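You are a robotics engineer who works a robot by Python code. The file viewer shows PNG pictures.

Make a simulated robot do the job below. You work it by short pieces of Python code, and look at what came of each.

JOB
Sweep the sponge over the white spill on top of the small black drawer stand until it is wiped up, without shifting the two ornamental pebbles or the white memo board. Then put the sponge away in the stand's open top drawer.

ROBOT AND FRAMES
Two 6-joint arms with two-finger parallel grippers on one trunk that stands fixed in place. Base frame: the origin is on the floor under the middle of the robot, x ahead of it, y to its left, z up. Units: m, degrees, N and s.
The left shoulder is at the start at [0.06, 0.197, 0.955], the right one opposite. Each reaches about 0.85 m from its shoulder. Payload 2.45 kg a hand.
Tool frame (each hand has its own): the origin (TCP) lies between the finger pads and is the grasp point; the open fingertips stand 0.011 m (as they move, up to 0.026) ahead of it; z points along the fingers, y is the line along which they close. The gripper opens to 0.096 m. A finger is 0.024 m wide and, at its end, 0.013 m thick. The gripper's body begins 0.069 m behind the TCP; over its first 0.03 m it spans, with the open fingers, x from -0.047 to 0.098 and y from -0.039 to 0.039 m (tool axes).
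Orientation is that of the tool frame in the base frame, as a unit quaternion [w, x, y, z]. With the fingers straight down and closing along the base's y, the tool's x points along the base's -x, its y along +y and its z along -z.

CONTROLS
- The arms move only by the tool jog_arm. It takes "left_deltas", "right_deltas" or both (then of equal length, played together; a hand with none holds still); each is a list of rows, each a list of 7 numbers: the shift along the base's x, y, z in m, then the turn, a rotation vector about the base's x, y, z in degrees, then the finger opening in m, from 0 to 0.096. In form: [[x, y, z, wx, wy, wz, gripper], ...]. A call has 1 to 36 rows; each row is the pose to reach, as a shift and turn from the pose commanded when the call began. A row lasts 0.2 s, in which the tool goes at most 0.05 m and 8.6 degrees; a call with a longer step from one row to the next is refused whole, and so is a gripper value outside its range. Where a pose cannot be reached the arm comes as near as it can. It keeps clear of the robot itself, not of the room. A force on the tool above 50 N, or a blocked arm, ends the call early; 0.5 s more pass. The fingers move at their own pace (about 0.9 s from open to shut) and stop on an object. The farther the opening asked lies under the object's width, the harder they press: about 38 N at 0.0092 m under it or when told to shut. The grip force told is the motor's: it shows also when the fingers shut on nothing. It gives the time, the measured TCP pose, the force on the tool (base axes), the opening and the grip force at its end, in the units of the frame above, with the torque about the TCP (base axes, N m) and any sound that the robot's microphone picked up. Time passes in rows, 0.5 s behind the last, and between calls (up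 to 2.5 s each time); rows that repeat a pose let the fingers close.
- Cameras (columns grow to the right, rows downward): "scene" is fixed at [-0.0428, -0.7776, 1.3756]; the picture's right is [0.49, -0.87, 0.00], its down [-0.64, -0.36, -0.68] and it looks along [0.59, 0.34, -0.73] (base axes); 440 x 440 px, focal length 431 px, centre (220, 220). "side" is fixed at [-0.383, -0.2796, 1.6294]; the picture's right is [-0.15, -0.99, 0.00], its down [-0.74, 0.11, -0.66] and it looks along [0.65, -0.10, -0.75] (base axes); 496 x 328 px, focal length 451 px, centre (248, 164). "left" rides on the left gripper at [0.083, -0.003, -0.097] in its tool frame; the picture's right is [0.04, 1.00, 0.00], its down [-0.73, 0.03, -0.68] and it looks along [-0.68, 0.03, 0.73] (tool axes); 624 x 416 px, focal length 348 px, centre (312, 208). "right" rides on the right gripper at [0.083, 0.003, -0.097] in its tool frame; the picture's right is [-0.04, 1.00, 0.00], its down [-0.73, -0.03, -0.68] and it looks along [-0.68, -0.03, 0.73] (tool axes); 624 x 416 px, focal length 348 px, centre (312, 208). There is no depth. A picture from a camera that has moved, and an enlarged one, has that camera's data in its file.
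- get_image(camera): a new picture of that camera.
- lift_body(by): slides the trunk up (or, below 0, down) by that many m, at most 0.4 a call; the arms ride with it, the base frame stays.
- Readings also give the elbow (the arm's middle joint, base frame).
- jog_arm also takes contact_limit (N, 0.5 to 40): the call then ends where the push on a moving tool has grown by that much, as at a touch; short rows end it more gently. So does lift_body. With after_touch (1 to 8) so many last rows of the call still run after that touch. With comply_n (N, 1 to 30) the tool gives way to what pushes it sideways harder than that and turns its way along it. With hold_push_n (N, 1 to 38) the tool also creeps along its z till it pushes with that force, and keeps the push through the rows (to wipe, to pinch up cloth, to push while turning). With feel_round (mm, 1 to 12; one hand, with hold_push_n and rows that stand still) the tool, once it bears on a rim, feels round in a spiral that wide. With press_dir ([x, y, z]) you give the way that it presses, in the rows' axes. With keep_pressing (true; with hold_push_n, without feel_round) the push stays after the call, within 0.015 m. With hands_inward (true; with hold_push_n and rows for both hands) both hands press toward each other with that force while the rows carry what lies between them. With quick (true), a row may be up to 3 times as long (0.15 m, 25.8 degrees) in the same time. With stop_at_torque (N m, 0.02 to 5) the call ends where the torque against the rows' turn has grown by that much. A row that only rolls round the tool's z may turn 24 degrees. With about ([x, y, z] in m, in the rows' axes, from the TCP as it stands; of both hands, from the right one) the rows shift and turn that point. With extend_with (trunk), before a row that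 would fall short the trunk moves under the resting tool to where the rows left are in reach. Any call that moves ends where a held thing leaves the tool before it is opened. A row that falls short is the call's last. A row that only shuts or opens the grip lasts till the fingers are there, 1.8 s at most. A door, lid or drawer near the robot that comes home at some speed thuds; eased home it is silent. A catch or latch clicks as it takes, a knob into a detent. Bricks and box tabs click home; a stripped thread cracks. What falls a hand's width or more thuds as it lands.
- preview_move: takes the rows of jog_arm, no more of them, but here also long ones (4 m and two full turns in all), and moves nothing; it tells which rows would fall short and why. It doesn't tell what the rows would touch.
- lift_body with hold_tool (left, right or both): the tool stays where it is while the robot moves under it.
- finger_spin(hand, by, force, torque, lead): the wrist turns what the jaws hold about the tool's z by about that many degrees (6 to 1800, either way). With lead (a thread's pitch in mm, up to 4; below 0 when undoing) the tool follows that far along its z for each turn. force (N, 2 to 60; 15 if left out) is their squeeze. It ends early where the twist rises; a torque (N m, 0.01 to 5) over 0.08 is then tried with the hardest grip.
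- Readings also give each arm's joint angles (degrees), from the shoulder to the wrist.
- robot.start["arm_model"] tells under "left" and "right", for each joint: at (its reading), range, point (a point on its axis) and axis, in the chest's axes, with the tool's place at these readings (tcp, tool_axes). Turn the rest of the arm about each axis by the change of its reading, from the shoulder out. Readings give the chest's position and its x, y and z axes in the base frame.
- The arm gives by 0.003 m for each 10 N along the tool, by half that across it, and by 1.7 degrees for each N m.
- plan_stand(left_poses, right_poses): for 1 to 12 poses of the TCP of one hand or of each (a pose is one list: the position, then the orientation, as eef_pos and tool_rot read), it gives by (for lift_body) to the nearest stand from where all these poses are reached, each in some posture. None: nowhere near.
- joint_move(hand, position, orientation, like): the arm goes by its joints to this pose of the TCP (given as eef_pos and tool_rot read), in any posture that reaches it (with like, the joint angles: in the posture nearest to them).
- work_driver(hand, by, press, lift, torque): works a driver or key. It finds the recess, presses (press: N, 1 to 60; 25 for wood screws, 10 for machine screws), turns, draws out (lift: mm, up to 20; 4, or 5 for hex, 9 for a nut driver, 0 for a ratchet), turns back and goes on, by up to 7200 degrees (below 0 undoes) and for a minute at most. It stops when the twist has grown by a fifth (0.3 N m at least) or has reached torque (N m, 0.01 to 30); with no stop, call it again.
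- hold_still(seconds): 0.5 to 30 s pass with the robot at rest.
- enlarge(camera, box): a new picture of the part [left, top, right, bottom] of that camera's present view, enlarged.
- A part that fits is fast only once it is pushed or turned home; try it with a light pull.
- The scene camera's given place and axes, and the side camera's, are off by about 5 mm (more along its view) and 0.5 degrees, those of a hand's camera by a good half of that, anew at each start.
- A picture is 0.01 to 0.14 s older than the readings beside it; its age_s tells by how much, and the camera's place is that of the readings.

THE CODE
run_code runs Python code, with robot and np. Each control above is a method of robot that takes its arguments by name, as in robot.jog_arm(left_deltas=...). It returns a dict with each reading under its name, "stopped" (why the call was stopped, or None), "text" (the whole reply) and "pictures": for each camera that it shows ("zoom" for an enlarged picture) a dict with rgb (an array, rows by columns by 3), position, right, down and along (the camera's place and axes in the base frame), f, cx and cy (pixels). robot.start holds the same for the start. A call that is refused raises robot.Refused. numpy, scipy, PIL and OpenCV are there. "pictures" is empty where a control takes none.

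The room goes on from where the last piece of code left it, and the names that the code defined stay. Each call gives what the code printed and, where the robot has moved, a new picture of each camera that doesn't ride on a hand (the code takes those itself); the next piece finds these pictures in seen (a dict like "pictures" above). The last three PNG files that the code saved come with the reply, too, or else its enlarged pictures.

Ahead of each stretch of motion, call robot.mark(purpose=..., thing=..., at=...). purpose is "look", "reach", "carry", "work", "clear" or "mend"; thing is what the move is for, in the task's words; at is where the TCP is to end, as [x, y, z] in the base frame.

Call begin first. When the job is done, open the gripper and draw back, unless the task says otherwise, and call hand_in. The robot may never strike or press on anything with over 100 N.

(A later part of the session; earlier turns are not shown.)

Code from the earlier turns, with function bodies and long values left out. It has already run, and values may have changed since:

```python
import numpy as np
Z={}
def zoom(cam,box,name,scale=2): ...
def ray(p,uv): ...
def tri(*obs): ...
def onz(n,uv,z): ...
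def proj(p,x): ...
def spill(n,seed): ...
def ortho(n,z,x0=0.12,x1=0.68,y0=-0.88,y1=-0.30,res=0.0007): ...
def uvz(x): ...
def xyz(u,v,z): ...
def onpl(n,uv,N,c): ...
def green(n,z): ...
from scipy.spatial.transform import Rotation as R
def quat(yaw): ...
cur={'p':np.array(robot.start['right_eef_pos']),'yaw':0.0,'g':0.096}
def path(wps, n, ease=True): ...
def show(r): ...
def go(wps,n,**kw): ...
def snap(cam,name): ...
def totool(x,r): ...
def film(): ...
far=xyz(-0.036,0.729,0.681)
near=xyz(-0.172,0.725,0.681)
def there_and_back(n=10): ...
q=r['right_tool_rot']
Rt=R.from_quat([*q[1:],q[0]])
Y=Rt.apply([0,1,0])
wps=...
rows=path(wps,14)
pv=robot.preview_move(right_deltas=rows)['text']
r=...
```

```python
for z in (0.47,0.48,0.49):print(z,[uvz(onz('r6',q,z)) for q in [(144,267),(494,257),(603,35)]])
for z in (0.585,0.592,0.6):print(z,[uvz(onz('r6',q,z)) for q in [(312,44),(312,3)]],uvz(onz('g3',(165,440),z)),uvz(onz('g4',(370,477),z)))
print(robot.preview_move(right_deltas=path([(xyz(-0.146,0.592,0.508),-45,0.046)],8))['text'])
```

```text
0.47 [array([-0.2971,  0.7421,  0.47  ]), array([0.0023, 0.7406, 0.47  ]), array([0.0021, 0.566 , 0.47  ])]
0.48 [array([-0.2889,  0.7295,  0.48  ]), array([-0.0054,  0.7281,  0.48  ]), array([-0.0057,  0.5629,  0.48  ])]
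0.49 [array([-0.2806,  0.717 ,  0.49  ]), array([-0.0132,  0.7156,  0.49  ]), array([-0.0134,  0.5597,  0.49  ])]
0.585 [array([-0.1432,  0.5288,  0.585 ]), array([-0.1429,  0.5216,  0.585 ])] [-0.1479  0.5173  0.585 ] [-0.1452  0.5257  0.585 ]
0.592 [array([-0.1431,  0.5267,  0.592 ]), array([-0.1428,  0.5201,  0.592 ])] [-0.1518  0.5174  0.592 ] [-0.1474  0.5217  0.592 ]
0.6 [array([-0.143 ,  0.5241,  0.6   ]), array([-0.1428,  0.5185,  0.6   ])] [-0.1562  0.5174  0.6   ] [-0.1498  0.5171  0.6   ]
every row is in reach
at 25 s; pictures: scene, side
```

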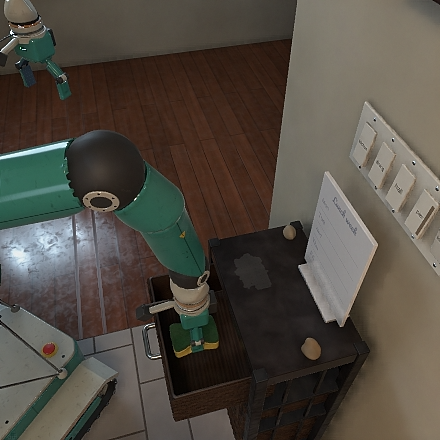

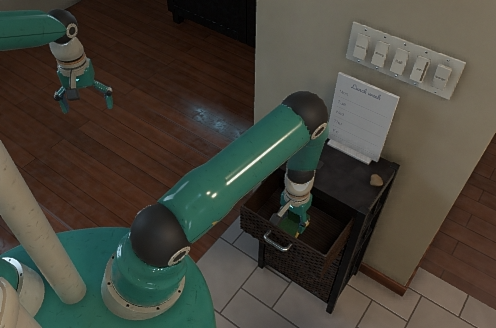

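```python
robot.mark(purpose='carry',thing='sponge',at=xyz(-0.146,0.594,0.52).tolist())
r=go([(xyz(-0.146,0.595,0.516),-45,0.046)],9,contact_limit=2.0);print(uvz(r['right_eef_pos']))
snap('right','r6');zoom('scene',[130,250,300,420],'g3');zoom('side',[230,150,380,260],'g4')
```

```text
time_s: 27.1
left_eef_pos: [0.5243, -0.0111, 0.8723]
left_tool_rot: [-0.001, -0.001, 1.0, 0.001]
left_ft_force: [0.1, 0.1, 0.5]
left_ft_torque: [0.01, 0.01, 0.01]
left_width: 0.0959
left_grip_force: 0.0
left_joint angles: [-27.7, 47.9, 0.0, 77.9, -19.5, 65.1, 37.7]
left_elbow: [0.3006, 0.1457, 1.1847]
right_eef_pos: [0.3151, -0.5225, 0.5238]
right_tool_rot: [-0.003, 0.382, 0.924, 0.001]
right_ft_force: [0.7, -1.1, 2.1]
right_ft_torque: [-0.01, 0.0, 0.0]
right_width: 0.0472
right_grip_force: 5.4
right_joint angles: [55.8, 56.1, 0.0, 97.6, -49.6, 14.7, 36.2]
right_elbow: [0.225, -0.4828, 1.0172]
right joints allow a turn about the tool's z of: [130.0, -210.0]
trunk travel left (down, up): [-0.43, 0.16]
chest position: [0.0012, -0.0007, 0.9536]
chest axes: [[1.0, 0.0, -0.0006], [0.0, 1.0, 0.0], [0.0006, 0.0, 1.0]]
stopped in row 9 (right hand): the force on the tool changed by as much as was asked; the commanded pose now lies on the row's line, as far along as the tool got
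[-0.1467  0.5923  0.5238]
g3 (880, 880, 3) 2230.4 465.8 -155.2
g4 (656, 992, 3) 2687.2 156.0 83.4
at 27 s; pictures: scene, side, r6.png, g3.png, g4.png
```

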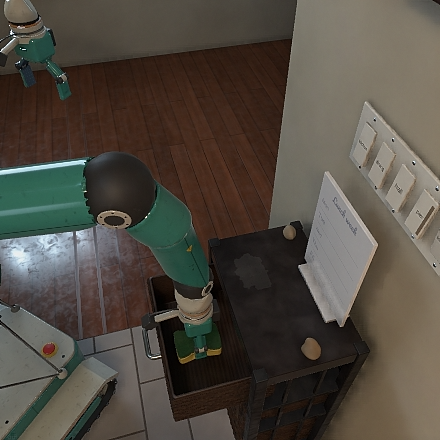

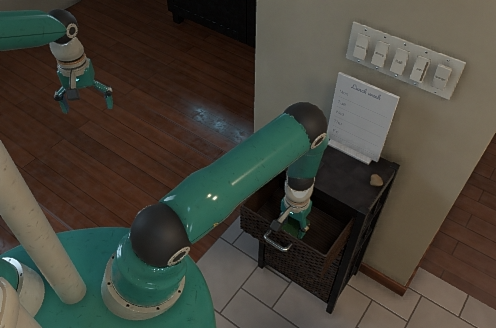

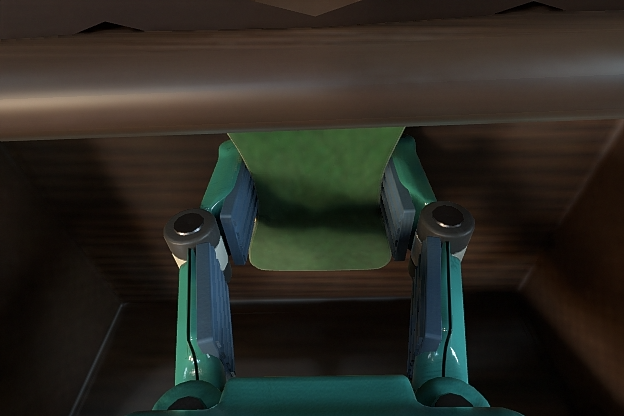

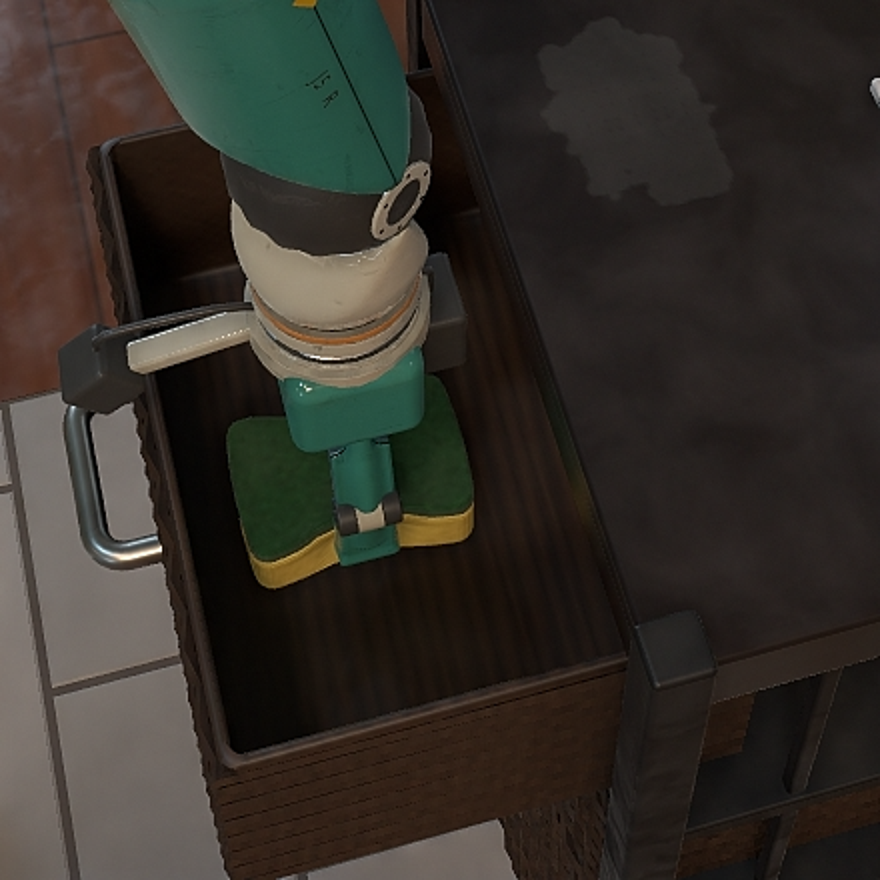

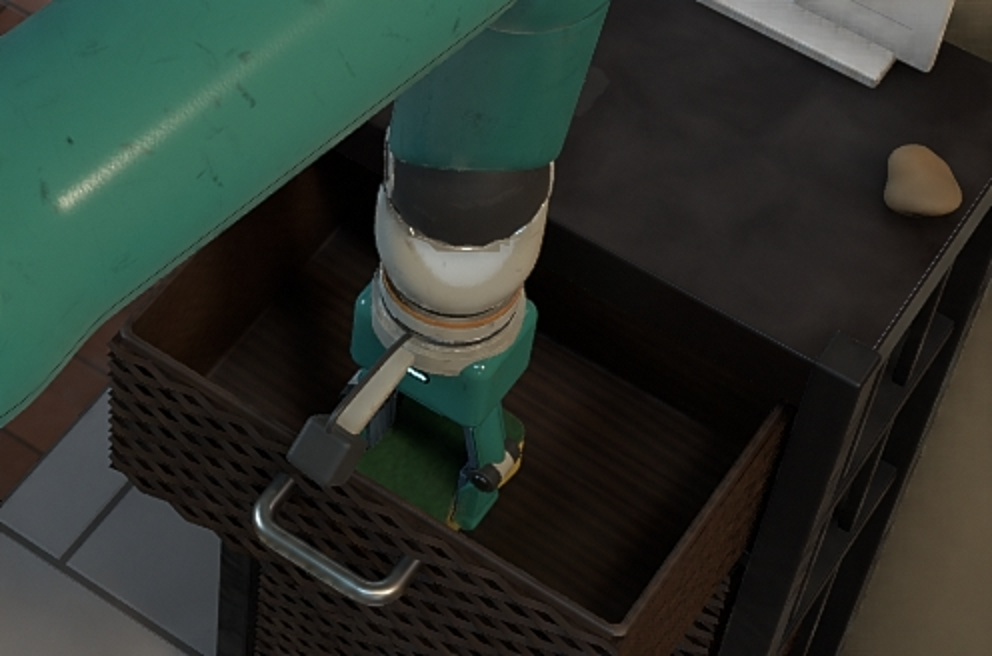

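```python
cur['g']=0.086
end=xyz(-0.08,0.53,0.82)
wps=[(xyz(-0.1467,0.590,0.60),-45,0.086),(xyz(-0.143,0.585,0.68),-44,0.09),(end,-30,0.096)]
rows=[[0,0,0,0,0,0,0.086]]+path(wps,12)
pv=robot.preview_move(right_deltas=rows)['text'];print(pv)
if 'every row' in pv:
    robot.mark(purpose='clear',thing='sponge',at=end.tolist())
    r=robot.jog_arm(right_deltas=rows);print(r['text']);cur.update(p=end,yaw=-30,g=0.096)
    snap('right','r7');zoom('scene',[130,200,380,440],'f1');zoom('side',[230,105,420,275],'f2')
```

```text
every row is in reach
time_s: 30.6
left_eef_pos: [0.5243, -0.0112, 0.8724]
left_tool_rot: [-0.001, -0.001, 1.0, 0.001]
left_ft_force: [0.4, 0.0, 0.0]
left_ft_torque: [0.04, 0.02, 0.0]
left_width: 0.0959
left_grip_force: 0.0
left_joint angles: [-27.7, 47.9, 0.0, 77.9, -19.5, 65.1, 37.7]
left_elbow: [0.3006, 0.1457, 1.1847]
right_eef_pos: [0.3192, -0.4311, 0.8206]
right_tool_rot: [0.001, 0.261, 0.965, -0.002]
right_ft_force: [-0.1, -0.3, -0.2]
right_ft_torque: [0.02, 0.02, -0.05]
right_width: 0.0951
right_grip_force: 0.1
right_joint angles: [36.1, 8.2, 0.0, 123.3, -26.3, 39.2, 13.3]
right_elbow: [0.1266, -0.3566, 1.2465]
right joints allow a turn about the tool's z of: [160.0, -180.0]
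trunk travel left (down, up): [-0.43, 0.16]
chest position: [0.0013, -0.0008, 0.9536]
chest axes: [[1.0, 0.0, -0.0006], [0.0, 1.0, 0.0002], [0.0006, -0.0002, 1.0]]
f1 (880, 880, 3) 1516.8 316.8 105.6
f2 (656, 992, 3) 1738.8 198.8 227.6
at 31 s; pictures: scene, side, r7.png, f1.png, f2.png
```

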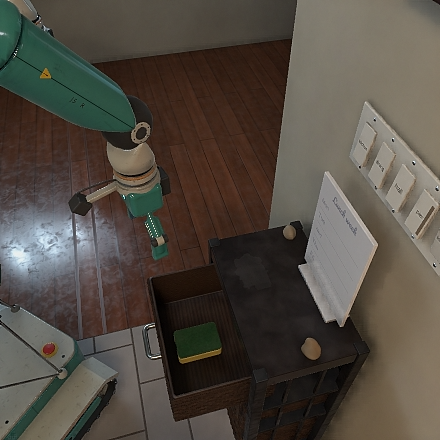

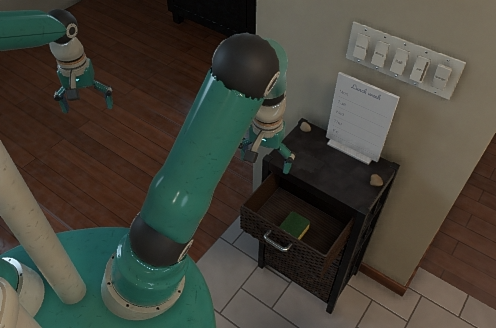

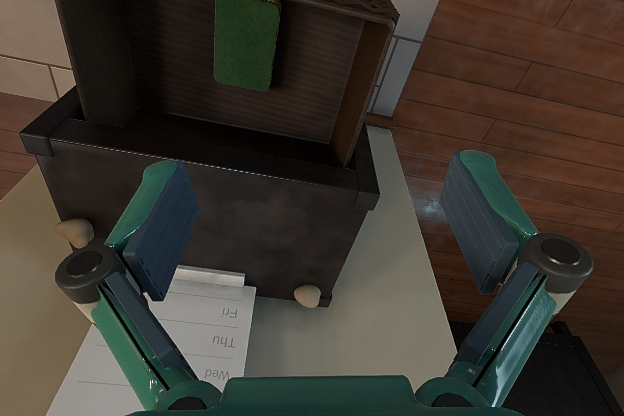

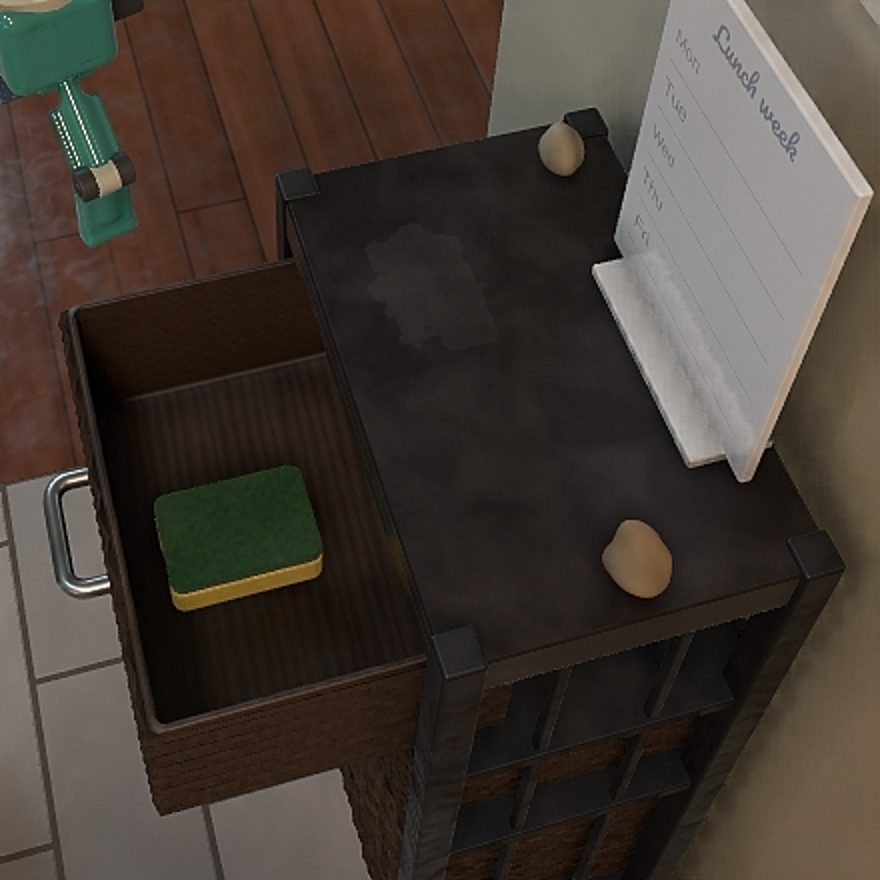

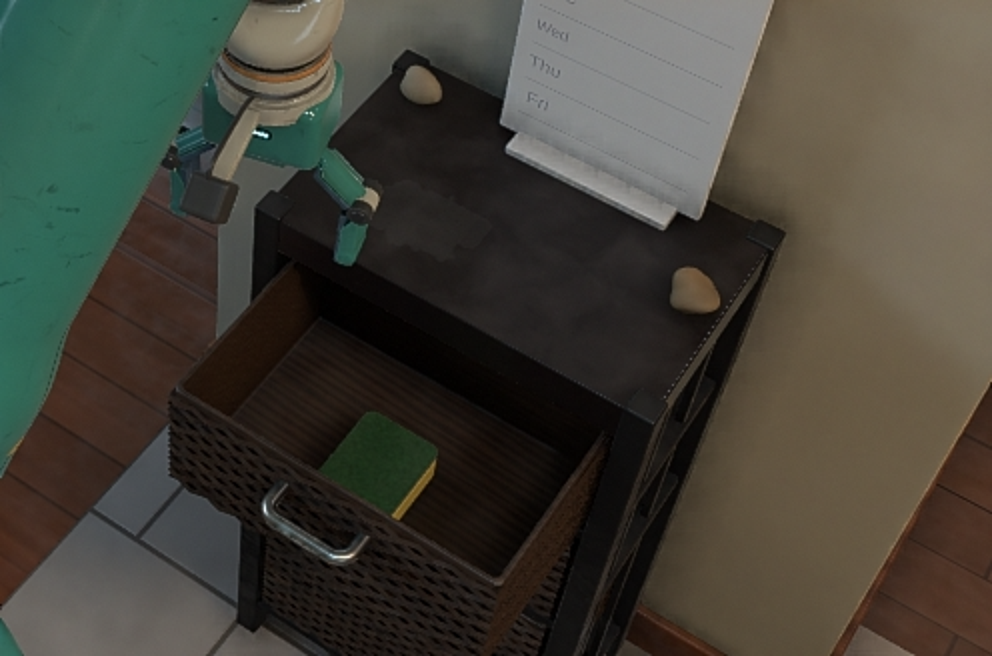

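Request:
hand_in()

```text
Handed in.
```

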